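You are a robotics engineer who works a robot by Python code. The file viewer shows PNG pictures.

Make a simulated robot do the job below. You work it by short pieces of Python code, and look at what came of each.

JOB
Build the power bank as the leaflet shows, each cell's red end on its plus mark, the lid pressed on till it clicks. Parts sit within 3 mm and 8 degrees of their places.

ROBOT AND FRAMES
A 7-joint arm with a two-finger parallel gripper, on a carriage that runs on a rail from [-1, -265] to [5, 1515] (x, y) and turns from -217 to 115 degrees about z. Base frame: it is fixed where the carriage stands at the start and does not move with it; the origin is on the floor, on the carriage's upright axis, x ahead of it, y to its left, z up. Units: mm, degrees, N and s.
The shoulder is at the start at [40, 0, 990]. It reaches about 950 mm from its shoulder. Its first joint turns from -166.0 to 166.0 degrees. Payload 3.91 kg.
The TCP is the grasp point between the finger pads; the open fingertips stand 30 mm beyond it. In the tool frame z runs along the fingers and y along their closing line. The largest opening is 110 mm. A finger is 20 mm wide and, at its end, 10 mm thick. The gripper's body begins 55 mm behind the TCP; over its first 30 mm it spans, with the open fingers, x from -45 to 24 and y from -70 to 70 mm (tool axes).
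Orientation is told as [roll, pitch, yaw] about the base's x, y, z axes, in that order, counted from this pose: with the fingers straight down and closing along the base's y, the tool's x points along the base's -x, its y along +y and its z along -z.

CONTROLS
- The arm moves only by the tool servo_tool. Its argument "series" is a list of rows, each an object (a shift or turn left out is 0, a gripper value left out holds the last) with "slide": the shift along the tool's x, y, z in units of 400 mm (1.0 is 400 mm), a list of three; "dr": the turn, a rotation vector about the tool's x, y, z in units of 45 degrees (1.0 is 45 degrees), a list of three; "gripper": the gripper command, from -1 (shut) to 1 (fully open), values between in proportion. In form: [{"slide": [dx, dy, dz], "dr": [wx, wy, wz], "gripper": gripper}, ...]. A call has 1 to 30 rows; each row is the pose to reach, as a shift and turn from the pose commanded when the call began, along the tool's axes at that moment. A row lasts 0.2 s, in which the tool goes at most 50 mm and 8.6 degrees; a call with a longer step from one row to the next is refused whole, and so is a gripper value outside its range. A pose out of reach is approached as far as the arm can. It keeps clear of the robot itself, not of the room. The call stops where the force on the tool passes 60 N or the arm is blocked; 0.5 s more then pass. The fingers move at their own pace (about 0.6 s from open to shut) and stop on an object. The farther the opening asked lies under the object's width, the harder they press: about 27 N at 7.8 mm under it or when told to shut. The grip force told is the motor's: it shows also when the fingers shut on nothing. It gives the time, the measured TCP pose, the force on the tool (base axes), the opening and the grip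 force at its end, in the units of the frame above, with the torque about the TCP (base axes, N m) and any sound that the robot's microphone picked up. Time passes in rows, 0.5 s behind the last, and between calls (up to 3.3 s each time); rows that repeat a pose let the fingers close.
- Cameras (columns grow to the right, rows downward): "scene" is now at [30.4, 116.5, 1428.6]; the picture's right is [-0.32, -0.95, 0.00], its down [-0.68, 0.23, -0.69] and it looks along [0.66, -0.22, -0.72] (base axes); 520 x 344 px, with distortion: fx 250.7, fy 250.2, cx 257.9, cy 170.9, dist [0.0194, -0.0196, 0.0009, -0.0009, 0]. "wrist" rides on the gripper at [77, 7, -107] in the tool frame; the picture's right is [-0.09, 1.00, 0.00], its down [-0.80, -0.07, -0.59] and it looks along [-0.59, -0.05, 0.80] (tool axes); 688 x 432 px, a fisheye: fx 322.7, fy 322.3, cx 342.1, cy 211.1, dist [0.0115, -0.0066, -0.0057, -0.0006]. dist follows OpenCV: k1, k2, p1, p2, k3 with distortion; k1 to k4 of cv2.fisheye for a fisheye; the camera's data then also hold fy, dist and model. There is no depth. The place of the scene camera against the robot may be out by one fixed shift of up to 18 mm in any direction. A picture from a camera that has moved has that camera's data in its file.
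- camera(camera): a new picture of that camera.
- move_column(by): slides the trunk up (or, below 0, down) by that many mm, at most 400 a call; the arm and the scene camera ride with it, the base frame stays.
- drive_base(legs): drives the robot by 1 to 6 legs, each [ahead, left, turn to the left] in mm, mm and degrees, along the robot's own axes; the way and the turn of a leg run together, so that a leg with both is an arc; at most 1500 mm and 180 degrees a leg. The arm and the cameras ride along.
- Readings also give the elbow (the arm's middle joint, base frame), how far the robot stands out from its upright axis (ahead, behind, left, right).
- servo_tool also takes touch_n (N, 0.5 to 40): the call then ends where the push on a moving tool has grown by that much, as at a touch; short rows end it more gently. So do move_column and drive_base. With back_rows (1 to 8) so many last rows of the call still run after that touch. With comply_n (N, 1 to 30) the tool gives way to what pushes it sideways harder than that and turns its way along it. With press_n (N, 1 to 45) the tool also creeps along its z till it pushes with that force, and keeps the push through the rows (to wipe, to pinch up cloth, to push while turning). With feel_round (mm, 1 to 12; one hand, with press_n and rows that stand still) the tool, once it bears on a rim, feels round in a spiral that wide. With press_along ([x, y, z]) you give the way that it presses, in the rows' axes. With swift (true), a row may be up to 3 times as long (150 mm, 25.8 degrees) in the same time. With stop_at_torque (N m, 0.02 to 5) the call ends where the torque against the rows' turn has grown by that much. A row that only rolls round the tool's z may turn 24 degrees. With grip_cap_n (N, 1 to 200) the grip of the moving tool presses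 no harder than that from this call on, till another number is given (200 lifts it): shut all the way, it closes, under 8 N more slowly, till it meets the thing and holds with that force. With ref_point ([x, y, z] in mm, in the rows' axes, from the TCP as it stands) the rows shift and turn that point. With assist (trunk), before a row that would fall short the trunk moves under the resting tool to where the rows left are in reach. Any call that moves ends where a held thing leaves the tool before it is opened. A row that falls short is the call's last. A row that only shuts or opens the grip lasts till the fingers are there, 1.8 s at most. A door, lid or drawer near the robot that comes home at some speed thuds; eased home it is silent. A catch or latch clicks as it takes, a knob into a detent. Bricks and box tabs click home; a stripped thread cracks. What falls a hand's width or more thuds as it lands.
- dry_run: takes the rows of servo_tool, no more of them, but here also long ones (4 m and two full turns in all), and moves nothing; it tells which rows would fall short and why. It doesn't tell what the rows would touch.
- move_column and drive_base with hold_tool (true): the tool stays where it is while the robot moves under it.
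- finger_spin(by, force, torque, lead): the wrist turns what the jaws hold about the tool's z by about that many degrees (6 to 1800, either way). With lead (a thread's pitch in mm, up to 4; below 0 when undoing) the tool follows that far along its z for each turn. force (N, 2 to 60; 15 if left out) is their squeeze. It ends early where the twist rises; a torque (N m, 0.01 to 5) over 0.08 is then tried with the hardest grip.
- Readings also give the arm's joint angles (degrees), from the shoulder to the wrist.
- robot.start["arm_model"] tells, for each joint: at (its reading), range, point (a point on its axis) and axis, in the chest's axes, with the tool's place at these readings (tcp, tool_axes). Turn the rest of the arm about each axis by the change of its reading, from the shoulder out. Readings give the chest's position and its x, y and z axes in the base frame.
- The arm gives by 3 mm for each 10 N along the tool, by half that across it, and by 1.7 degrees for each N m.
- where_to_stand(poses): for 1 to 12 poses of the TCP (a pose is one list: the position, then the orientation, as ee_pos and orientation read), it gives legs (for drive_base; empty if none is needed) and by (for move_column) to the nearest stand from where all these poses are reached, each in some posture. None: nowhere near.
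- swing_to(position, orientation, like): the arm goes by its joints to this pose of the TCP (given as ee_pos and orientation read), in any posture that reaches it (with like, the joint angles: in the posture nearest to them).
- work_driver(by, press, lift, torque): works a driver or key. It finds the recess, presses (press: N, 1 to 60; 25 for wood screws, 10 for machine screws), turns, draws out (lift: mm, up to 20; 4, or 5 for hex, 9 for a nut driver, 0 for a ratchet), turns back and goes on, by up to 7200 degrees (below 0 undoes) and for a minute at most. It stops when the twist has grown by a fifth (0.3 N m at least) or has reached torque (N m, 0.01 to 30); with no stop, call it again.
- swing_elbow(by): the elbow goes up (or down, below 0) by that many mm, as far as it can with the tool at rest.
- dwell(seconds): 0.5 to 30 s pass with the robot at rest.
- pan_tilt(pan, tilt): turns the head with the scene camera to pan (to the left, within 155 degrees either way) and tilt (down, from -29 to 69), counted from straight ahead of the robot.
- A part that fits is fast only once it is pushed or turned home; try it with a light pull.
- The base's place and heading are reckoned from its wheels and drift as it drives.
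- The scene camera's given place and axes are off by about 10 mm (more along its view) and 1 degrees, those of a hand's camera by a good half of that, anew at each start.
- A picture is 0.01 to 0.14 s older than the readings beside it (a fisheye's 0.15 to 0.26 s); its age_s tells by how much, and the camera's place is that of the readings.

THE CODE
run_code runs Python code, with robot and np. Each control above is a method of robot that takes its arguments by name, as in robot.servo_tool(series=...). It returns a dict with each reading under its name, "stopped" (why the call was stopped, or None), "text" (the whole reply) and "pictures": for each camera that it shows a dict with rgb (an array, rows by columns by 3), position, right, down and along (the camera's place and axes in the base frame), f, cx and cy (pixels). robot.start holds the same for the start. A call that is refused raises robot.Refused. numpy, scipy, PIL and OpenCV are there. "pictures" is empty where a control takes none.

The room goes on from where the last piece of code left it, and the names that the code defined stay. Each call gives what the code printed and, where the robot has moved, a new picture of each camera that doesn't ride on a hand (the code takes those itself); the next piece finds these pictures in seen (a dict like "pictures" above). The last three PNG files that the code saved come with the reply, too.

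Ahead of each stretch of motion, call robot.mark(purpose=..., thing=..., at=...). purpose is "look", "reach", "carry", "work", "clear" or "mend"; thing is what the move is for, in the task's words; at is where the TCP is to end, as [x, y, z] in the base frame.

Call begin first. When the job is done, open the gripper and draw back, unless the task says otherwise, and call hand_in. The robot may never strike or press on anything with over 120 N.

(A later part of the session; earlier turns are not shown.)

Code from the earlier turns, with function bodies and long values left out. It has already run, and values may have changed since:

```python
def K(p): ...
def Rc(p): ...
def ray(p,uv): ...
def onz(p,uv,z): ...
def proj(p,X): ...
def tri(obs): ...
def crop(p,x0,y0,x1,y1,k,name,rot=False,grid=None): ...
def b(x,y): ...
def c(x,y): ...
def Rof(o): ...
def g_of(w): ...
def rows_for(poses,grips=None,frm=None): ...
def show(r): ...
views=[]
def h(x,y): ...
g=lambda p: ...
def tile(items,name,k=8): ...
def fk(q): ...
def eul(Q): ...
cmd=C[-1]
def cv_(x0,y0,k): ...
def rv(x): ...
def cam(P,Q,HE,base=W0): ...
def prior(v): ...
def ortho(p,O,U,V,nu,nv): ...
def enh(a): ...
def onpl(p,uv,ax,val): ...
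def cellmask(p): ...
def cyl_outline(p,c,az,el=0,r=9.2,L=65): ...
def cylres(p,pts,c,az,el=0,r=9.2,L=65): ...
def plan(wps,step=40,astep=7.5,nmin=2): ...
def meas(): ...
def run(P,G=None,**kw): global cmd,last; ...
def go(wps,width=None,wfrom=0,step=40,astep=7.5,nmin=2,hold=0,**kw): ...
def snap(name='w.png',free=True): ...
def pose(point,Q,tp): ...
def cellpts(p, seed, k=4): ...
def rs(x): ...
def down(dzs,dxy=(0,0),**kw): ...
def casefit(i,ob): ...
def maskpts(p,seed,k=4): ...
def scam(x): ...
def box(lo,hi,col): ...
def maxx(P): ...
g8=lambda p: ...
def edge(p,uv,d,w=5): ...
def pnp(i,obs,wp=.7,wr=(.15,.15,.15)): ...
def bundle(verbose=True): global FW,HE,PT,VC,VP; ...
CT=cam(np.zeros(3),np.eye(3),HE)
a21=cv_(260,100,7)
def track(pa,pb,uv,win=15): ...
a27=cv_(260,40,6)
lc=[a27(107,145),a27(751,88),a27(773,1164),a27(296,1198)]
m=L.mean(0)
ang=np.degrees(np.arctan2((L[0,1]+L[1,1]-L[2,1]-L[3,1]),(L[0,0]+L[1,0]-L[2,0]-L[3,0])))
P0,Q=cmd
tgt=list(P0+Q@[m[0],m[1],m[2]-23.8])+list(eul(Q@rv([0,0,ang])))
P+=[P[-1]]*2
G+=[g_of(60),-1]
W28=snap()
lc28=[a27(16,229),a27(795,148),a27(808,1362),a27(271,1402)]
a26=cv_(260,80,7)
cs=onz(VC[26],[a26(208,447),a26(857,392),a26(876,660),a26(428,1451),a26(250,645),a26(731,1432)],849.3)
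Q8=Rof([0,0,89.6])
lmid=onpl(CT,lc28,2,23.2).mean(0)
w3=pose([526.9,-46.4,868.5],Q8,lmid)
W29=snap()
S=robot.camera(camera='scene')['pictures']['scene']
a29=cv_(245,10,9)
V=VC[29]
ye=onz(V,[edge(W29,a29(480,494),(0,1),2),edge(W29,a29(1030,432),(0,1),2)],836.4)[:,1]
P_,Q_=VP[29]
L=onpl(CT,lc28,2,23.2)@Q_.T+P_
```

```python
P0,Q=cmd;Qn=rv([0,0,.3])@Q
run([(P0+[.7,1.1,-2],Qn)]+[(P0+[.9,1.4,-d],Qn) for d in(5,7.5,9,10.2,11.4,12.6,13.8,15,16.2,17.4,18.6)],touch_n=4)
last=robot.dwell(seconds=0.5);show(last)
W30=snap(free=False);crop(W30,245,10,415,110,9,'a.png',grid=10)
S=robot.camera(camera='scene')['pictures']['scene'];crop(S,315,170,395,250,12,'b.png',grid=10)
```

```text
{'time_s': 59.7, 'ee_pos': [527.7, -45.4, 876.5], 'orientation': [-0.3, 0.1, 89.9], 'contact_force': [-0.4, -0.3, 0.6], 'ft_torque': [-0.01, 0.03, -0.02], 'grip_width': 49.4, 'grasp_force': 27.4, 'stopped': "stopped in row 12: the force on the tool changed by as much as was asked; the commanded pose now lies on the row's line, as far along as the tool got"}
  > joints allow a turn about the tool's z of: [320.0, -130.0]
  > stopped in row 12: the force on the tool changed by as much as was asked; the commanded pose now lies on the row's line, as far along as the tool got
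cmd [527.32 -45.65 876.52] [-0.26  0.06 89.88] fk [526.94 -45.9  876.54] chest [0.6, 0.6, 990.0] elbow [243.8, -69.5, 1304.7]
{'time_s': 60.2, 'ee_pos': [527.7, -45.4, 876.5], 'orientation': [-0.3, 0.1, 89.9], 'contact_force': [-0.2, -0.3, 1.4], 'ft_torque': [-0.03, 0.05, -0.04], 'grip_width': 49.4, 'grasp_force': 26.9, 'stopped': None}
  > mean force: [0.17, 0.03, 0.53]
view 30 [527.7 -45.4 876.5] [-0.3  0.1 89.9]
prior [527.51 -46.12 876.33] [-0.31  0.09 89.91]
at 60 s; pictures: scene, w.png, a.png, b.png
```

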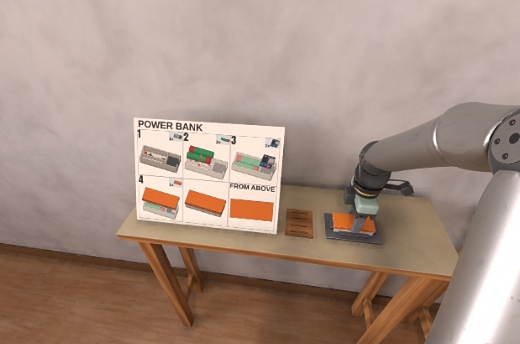

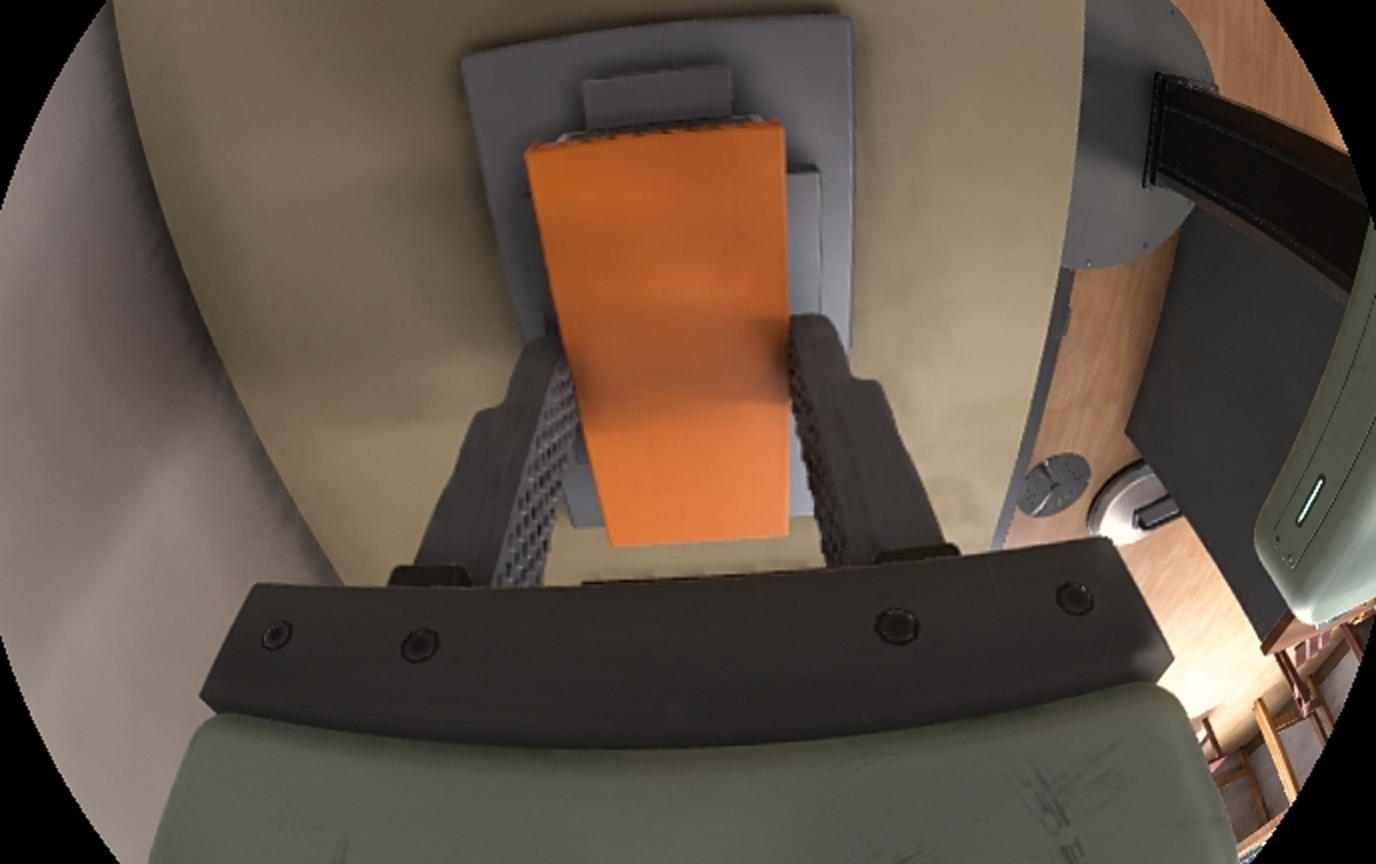

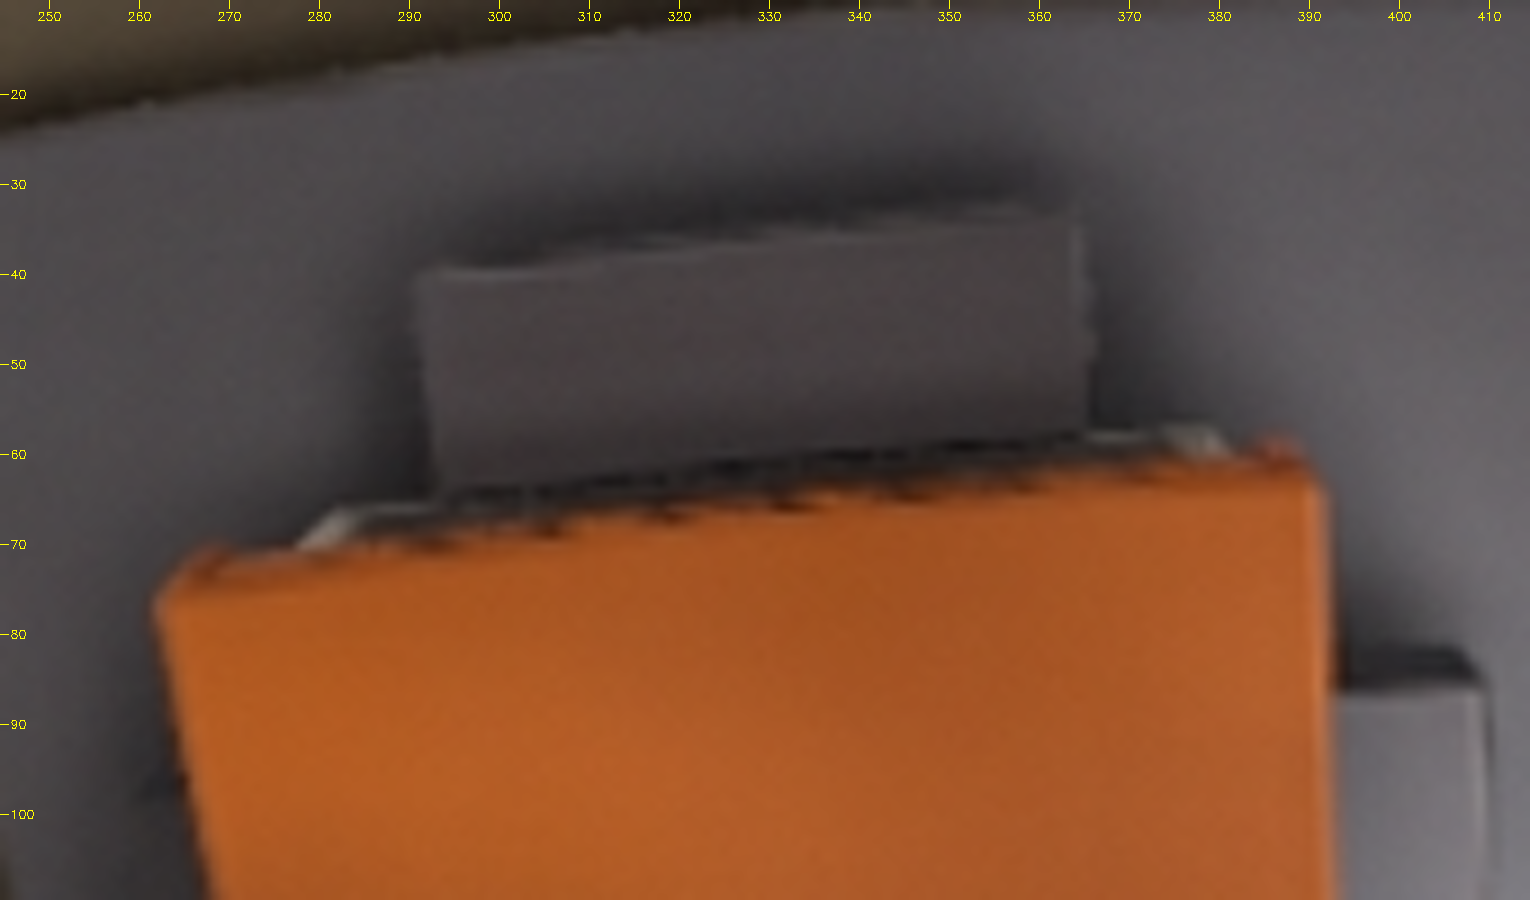

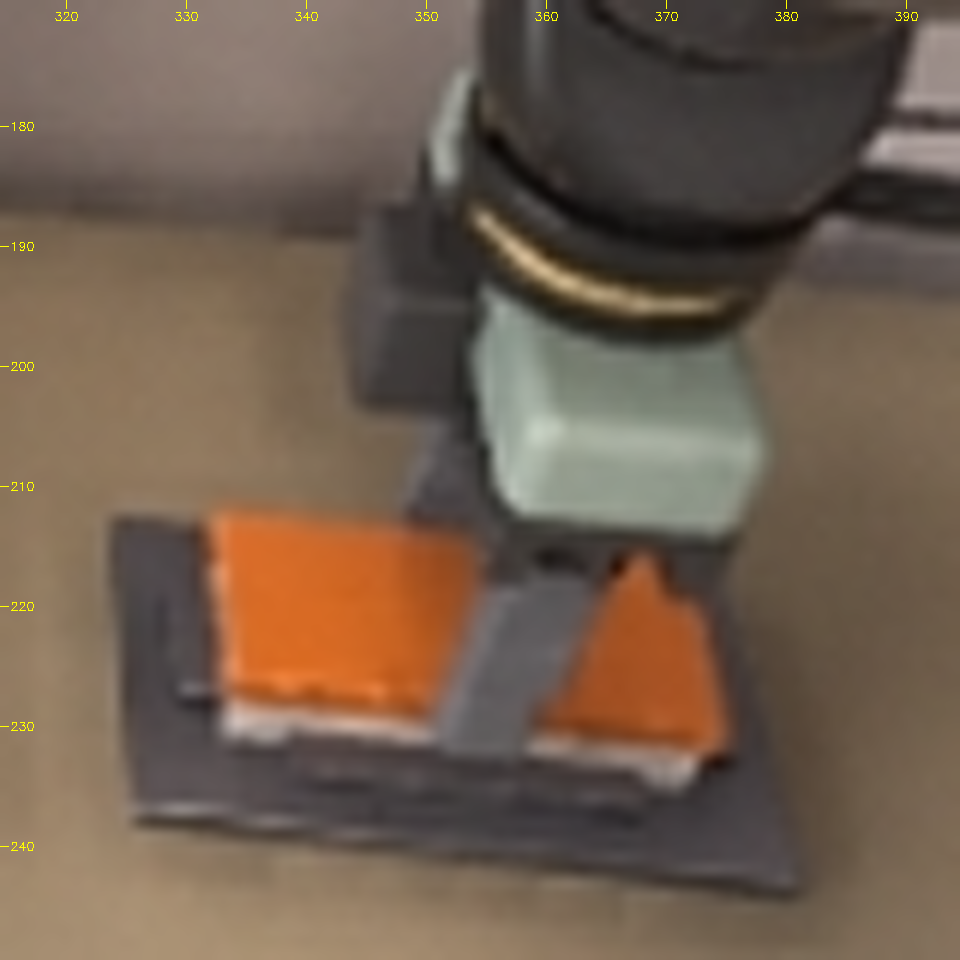

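```python
P_,Q_=VP[30];V=VC[30]
cb=onz(V,[a29(337,508),a29(1212,425)],826.3);L=onpl(CT,lc28,2,23.2)@Q_.T+P_;print(cb,L)
d=(L[0]+L[1])/2-cb.mean(0);print(d)
assert abs(d[0])<1 and -2.5<d[1]<.3
robot.mark(purpose='work',thing='lid',at=[round(float(v)) for v in cmd[0]-[0,0,1.5]])
run([cmd]*6,press_n=25)
W31=snap(free=False);crop(W31,245,10,415,110,9,'a.png',grid=10)
```

```text
[[549.58 -98.88 826.3 ]
 [504.62 -98.61 826.3 ]] [[552.43 -99.78 853.34]
 [502.26 -99.78 853.07]
 [502.46   8.08 852.91]
 [552.94   8.75 853.18]]
[ 0.25 -1.04 26.91]
{'time_s': 61.5, 'ee_pos': [527.0, -46.3, 874.6], 'orientation': [-0.1, -0.1, 89.8], 'contact_force': [-4.7, -1.1, 24.3], 'ft_torque': [0.03, 0.25, 0.02], 'grip_width': 49.4, 'grasp_force': 26.0, 'stopped': None}
  > mean force: [-3.52, -0.84, 18.99]
  > joints allow a turn about the tool's z of: [320.0, -130.0]
  > heard: snap
cmd [527.32 -45.65 876.52] [-0.26  0.06 89.88] fk [528.08 -46.27 874.61] chest [-1.6, 0.7, 990.5] elbow [246.0, -72.6, 1305.2]
view 31 [527.  -46.3 874.6] [-0.1 -0.1 89.8]
prior [527.16 -46.6  875.18] [-0.15 -0.03 89.88]
at 62 s; pictures: scene, w.png, a.png
```

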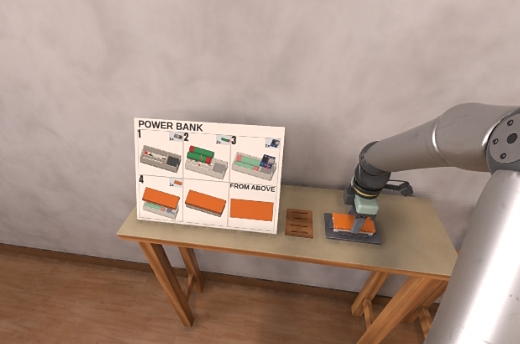

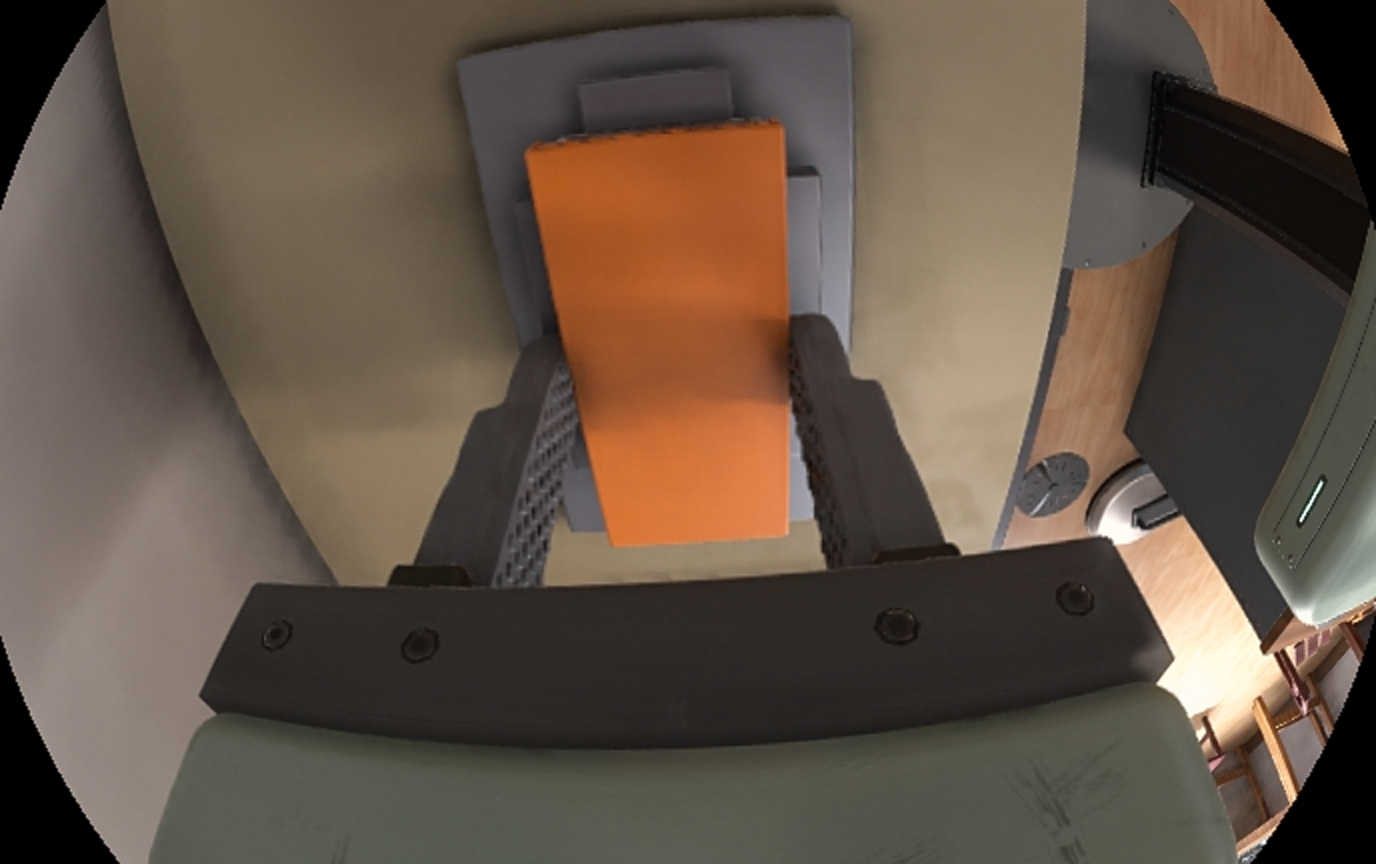

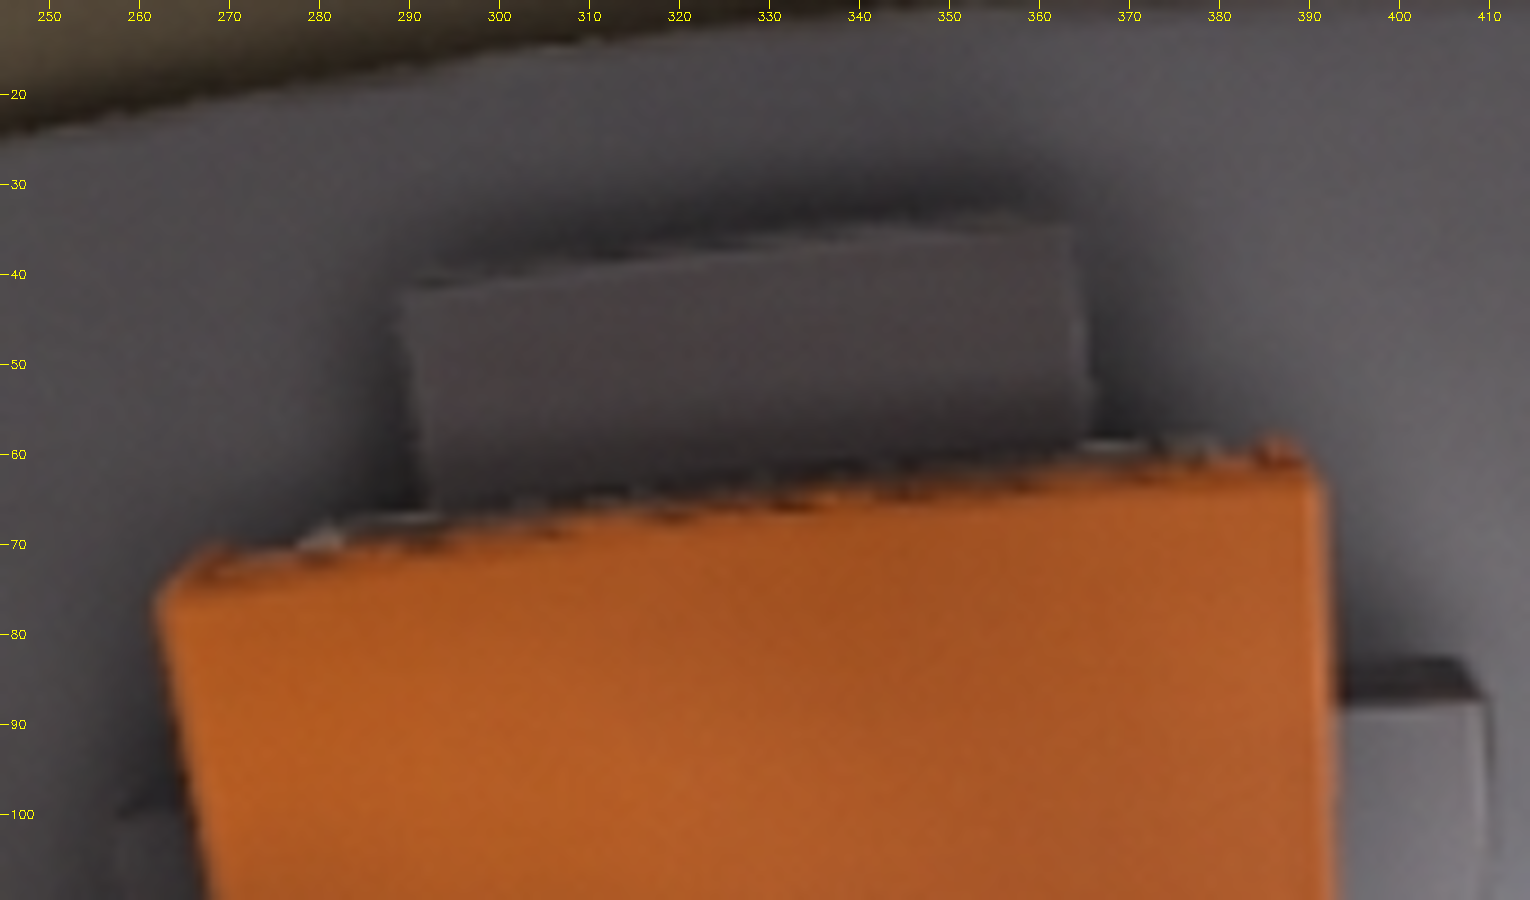

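```python
P0,Q=cmd
robot.mark(purpose='work',thing='lid',at=[527,-46,878])
run([(P0+[0,0,d],Q) for d in(3,6)])
cmd=meas();up=878.2-cmd[0][2]+max(0,last['contact_force'][2])*.3;print('up',up)
if up>.5:
    P0,Q=cmd;run([(P0+[0,0,up*f],Q) for f in(.5,1)])
last=robot.dwell(seconds=0.7);show(last)
W32=snap(free=False);crop(W32,245,10,415,110,9,'a.png',grid=10)
S=robot.camera(camera='scene')['pictures']['scene'];crop(S,315,170,395,250,12,'b.png',grid=10)
```

```text
{'time_s': 62.1, 'ee_pos': [527.0, -46.3, 874.7], 'orientation': [0.0, -0.1, 89.8], 'contact_force': [-4.6, -0.3, 12.4], 'ft_torque': [0.04, 0.11, 0.01], 'grip_width': 49.4, 'grasp_force': 26.9, 'stopped': None}
  > joints allow a turn about the tool's z of: [320.0, -130.0]
cmd [527.32 -45.65 882.52] [-0.26  0.06 89.88] fk [527.91 -46.4  875.42] chest [-0.2, -1.4, 989.4] elbow [246.0, -70.1, 1304.4]
up 7.158437246994908
{'time_s': 63.0, 'ee_pos': [527.9, -45.5, 876.8], 'orientation': [0.1, 0.1, 89.8], 'contact_force': [-2.5, -0.5, -1.7], 'ft_torque': [-0.02, 0.1, 0.02], 'grip_width': 49.4, 'grasp_force': 27.1, 'stopped': None}
  > joints allow a turn about the tool's z of: [320.0, -130.0]
cmd [527.46 -46.35 881.92] [-0.01 -0.02 89.84] fk [527.18 -46.42 877.06] chest [-0.1, 1.2, 989.6] elbow [241.8, -69.2, 1306.3]
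{'time_s': 63.7, 'ee_pos': [527.9, -45.5, 876.9], 'orientation': [0.1, 0.1, 89.8], 'contact_force': [-2.7, 0.5, -2.1], 'ft_torque': [0.01, 0.14, -0.01], 'grip_width': 49.4, 'grasp_force': 26.6, 'stopped': None}
  > mean force: [-2.83, -0.37, -2.52]
view 32 [527.9 -45.5 876.9] [ 0.1  0.1 89.8]
prior [527.79 -45.64 877.31] [ 0.06  0.04 89.85]
at 64 s; pictures: scene, w.png, a.png, b.png
```

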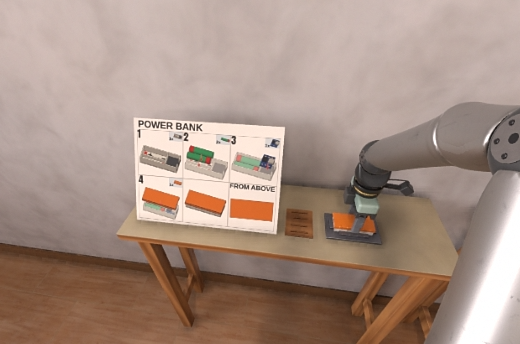

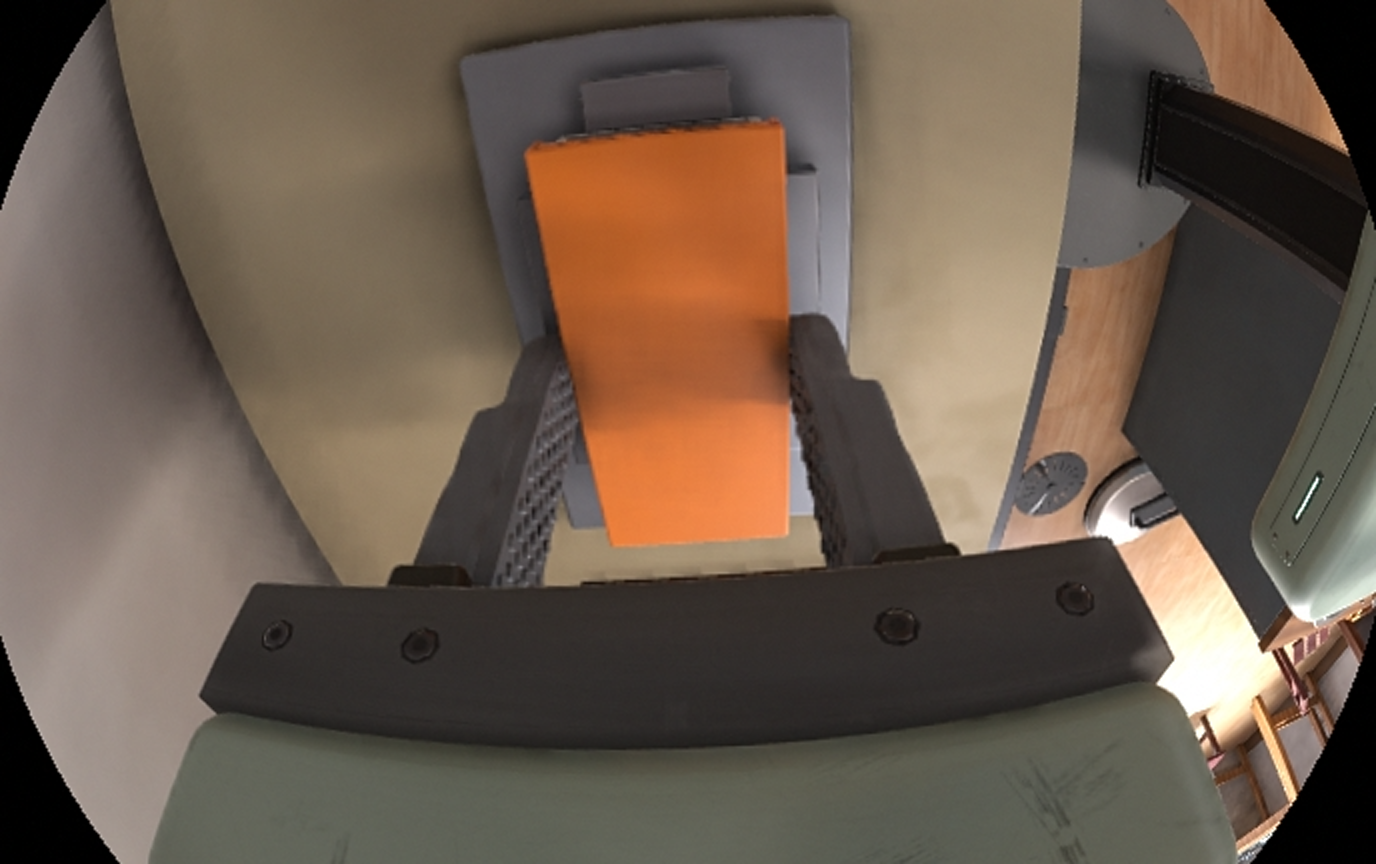

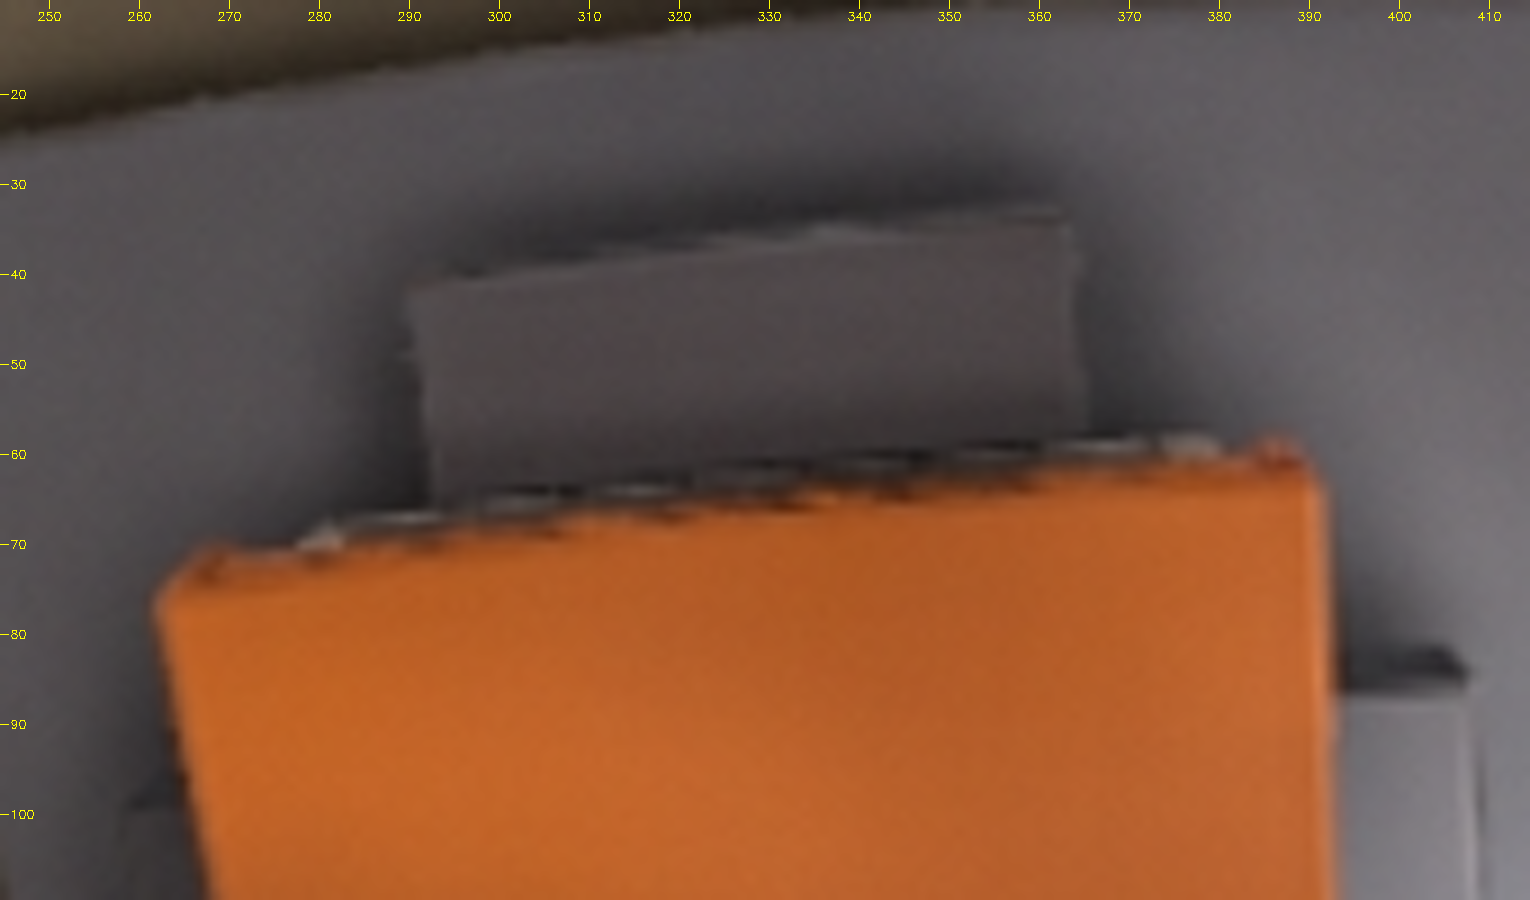

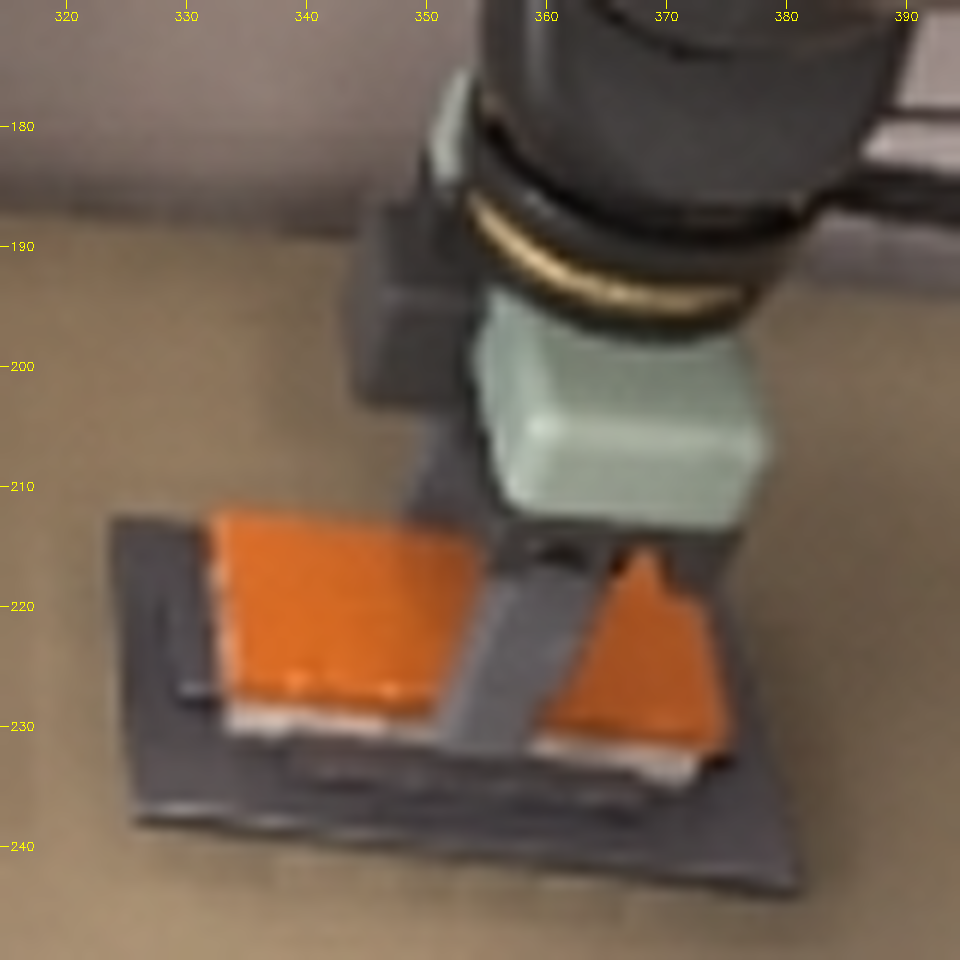

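```python
cmd=meas();P0,Q=cmd
robot.mark(purpose='carry',thing='power bank',at=[527,-46,875])
run([(P0+[-.9,-.2,-d],Q) for d in(1,2,3,3.8,4.5)],touch_n=6)
cmd=meas();P0,Q=cmd
robot.mark(purpose='clear',thing='power bank',at=[470,-150,990])
save=cmd
P=[cmd,cmd]+plan([list(P0+[0,-3,35])+list(eul(Q)),[470,-150,990,0,0,80]],step=35)
run(P,[g_of(62)]*2+[g_of(80)]*(len(P)-2))
last=robot.dwell(seconds=0.5)
W33=snap();crop(W33,220,120,400,290,7,'a.png',grid=10)
S=robot.camera(camera='scene')['pictures']['scene'];crop(S,280,170,420,265,10,'b.png',grid=10)
```

```text
{'time_s': 64.8, 'ee_pos': [527.2, -46.9, 874.2], 'orientation': [-0.1, 0.0, 89.9], 'contact_force': [-1.0, 0.0, 4.8], 'ft_torque': [0.0, 0.09, 0.0], 'grip_width': 49.4, 'grasp_force': 26.8, 'stopped': None}
  > joints allow a turn about the tool's z of: [320.0, -130.0]
cmd [526.64 -46.16 872.33] [ 0.1   0.1  89.86] fk [527.21 -46.72 875.27] chest [-0.3, 1.2, 989.8] elbow [241.8, -69.2, 1306.3]
{'time_s': 68.1, 'ee_pos': [468.2, -150.2, 989.7], 'orientation': [0.1, 0.2, 80.0], 'contact_force': [-0.4, 0.3, -0.1], 'ft_torque': [0.0, -0.01, 0.0], 'grip_width': 80.1, 'grasp_force': 0.1, 'stopped': None}
  > joints allow a turn about the tool's z of: [280.0, -80.0]
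cmd [ 470. -150.  990.] [ 0.  0. 80.] fk [ 467.82 -150.11  989.46] chest [-0.1, 1.2, 989.7] elbow [151.1, -67.3, 1349.2]
view 33 [ 468.4 -150.1  989.9] [ 0.1  0.2 80. ]
prior [ 468.83 -150.1   989.64] [ 0.07  0.11 80.01]
at 69 s; pictures: scene, w.png, a.png, b.png
```

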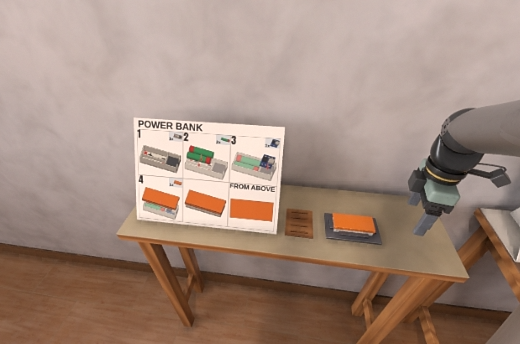

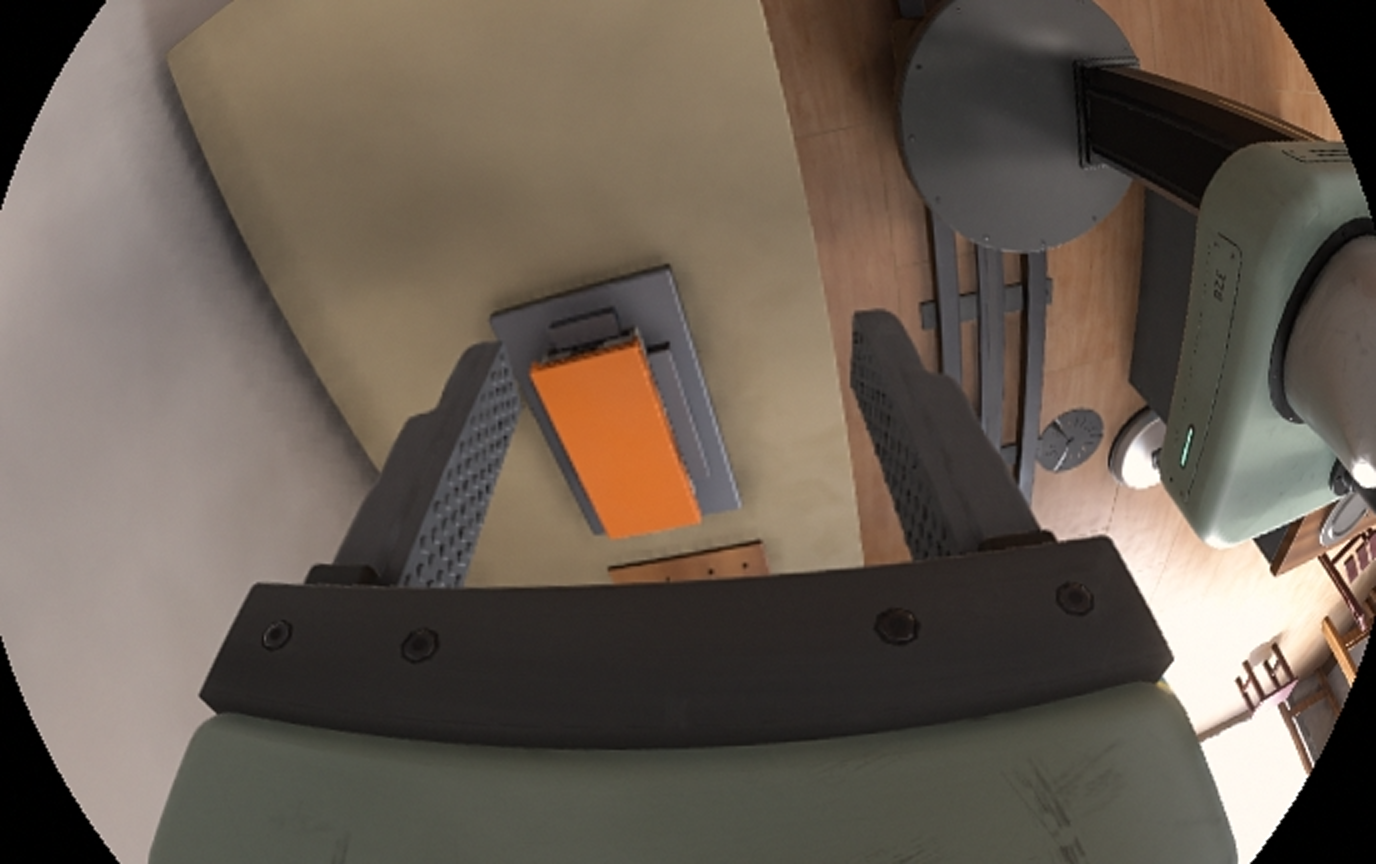

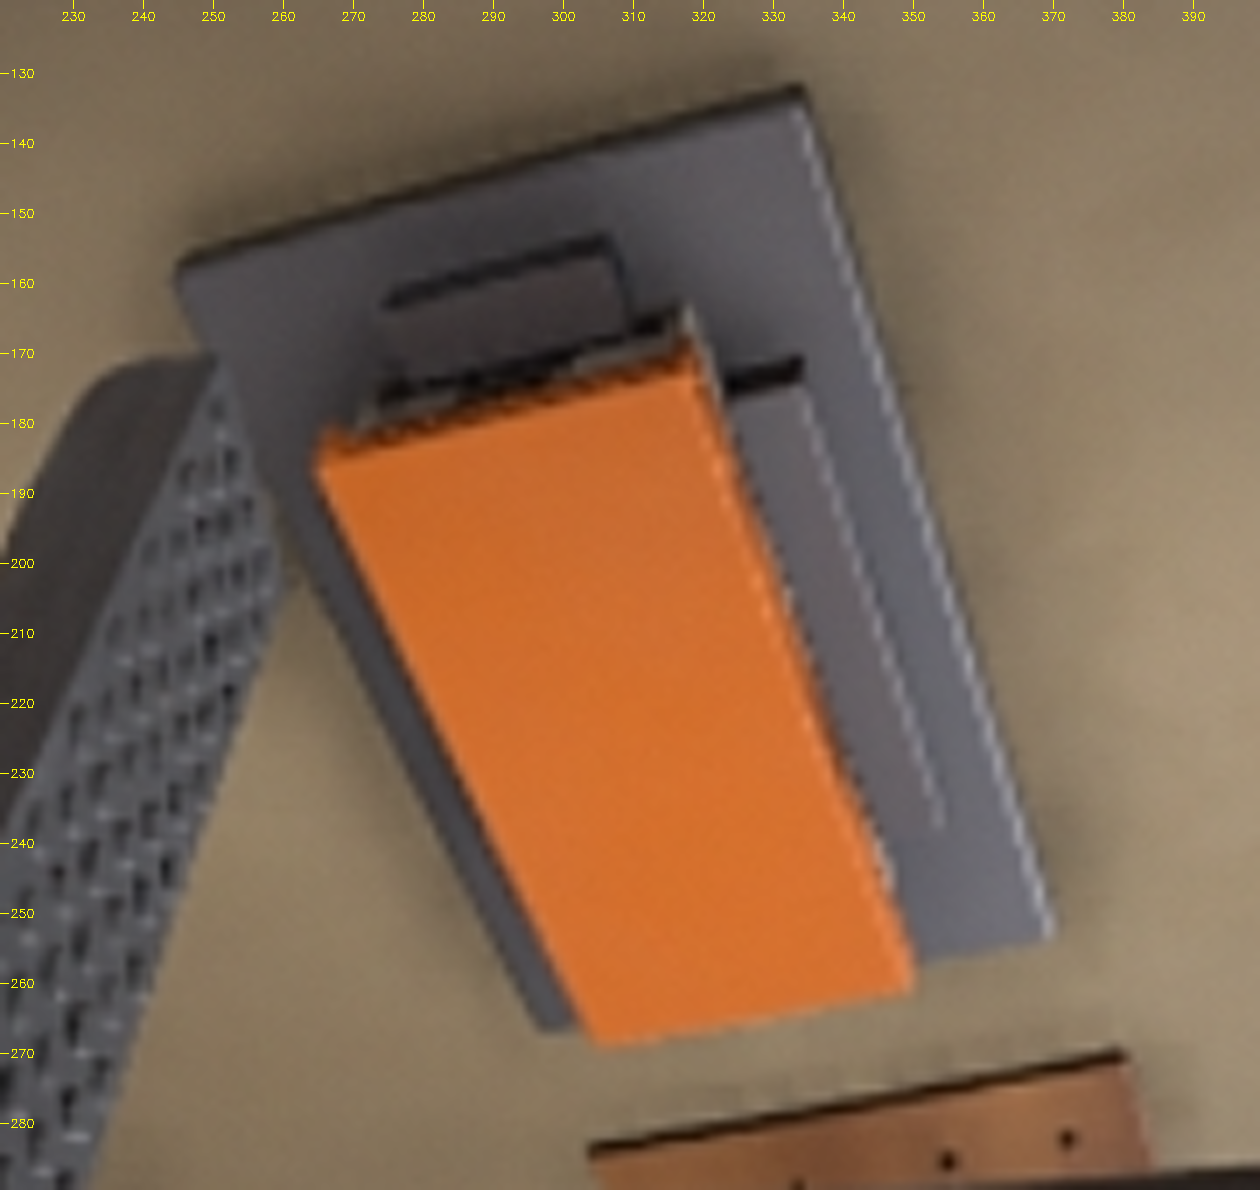

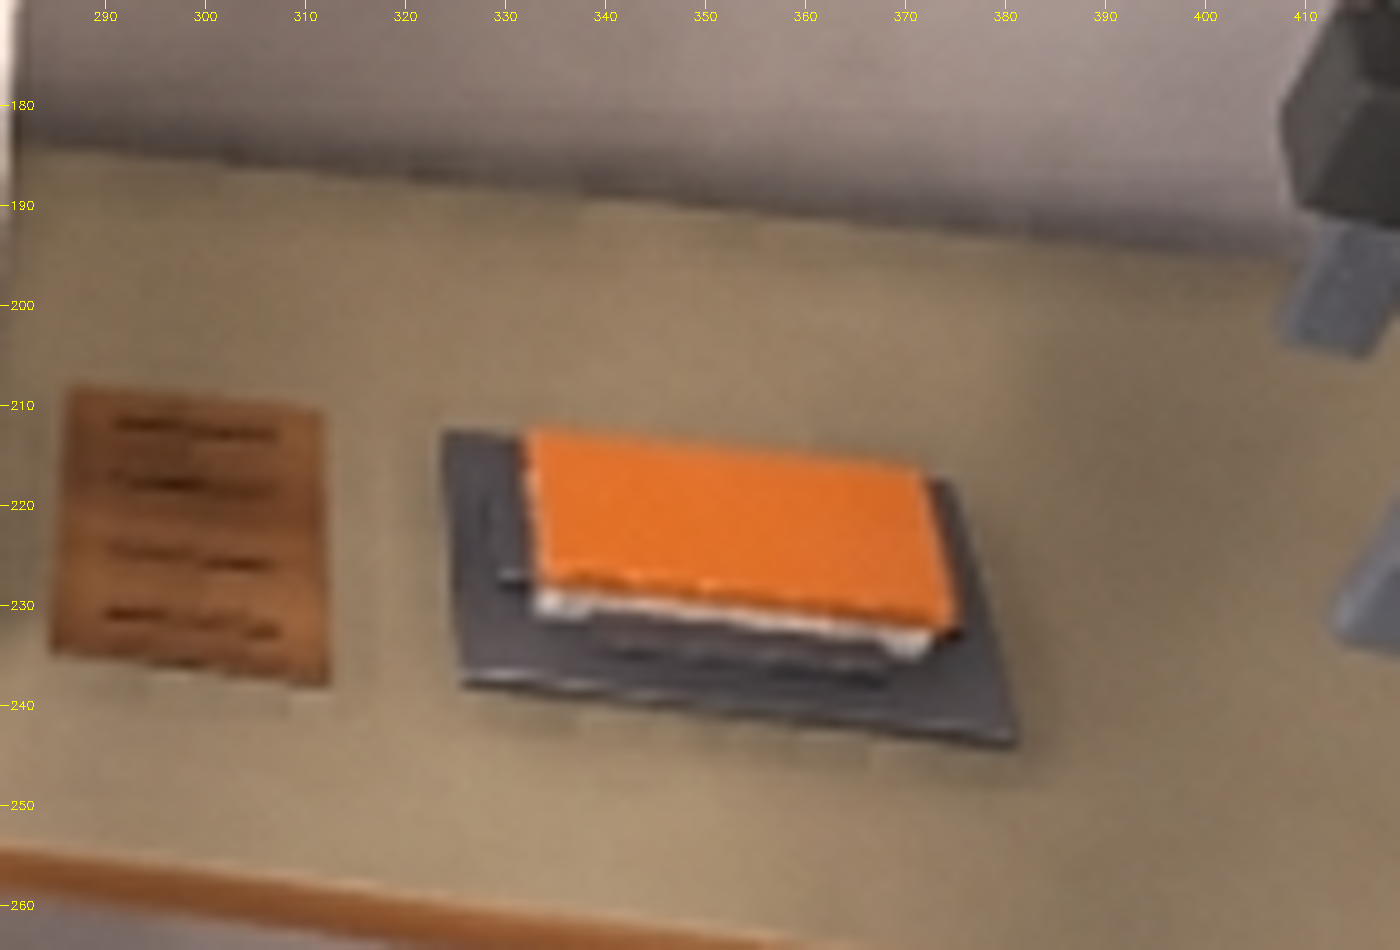

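```python
a33=cv_(220,120,7)
L=onz(VC[33],[a33(313,468),a33(697,374),a33(916,990),a33(594,1052)],851.8);print(L,L.mean(0))
print('jig',onz(VC[33],[a33(175,280),a33(806,100),a33(1059,938),a33(540,1035)],825.8).mean(0),'case corner',onz(VC[33],[a33(690,305)],826.3))
```

```text
[[ 552.96 -100.54  851.8 ]
 [ 501.8  -100.02  851.8 ]
 [ 502.41    8.35  851.8 ]
 [ 553.62    8.79  851.8 ]] [527.7  -45.85 851.8 ]
jig [527.52 -46.17 825.8 ] case corner [[505.41 -96.98 826.3 ]]
at 69 s; pictures: none, as the robot has not moved
```

Request:
hand_in()

```text
Handed in.
```

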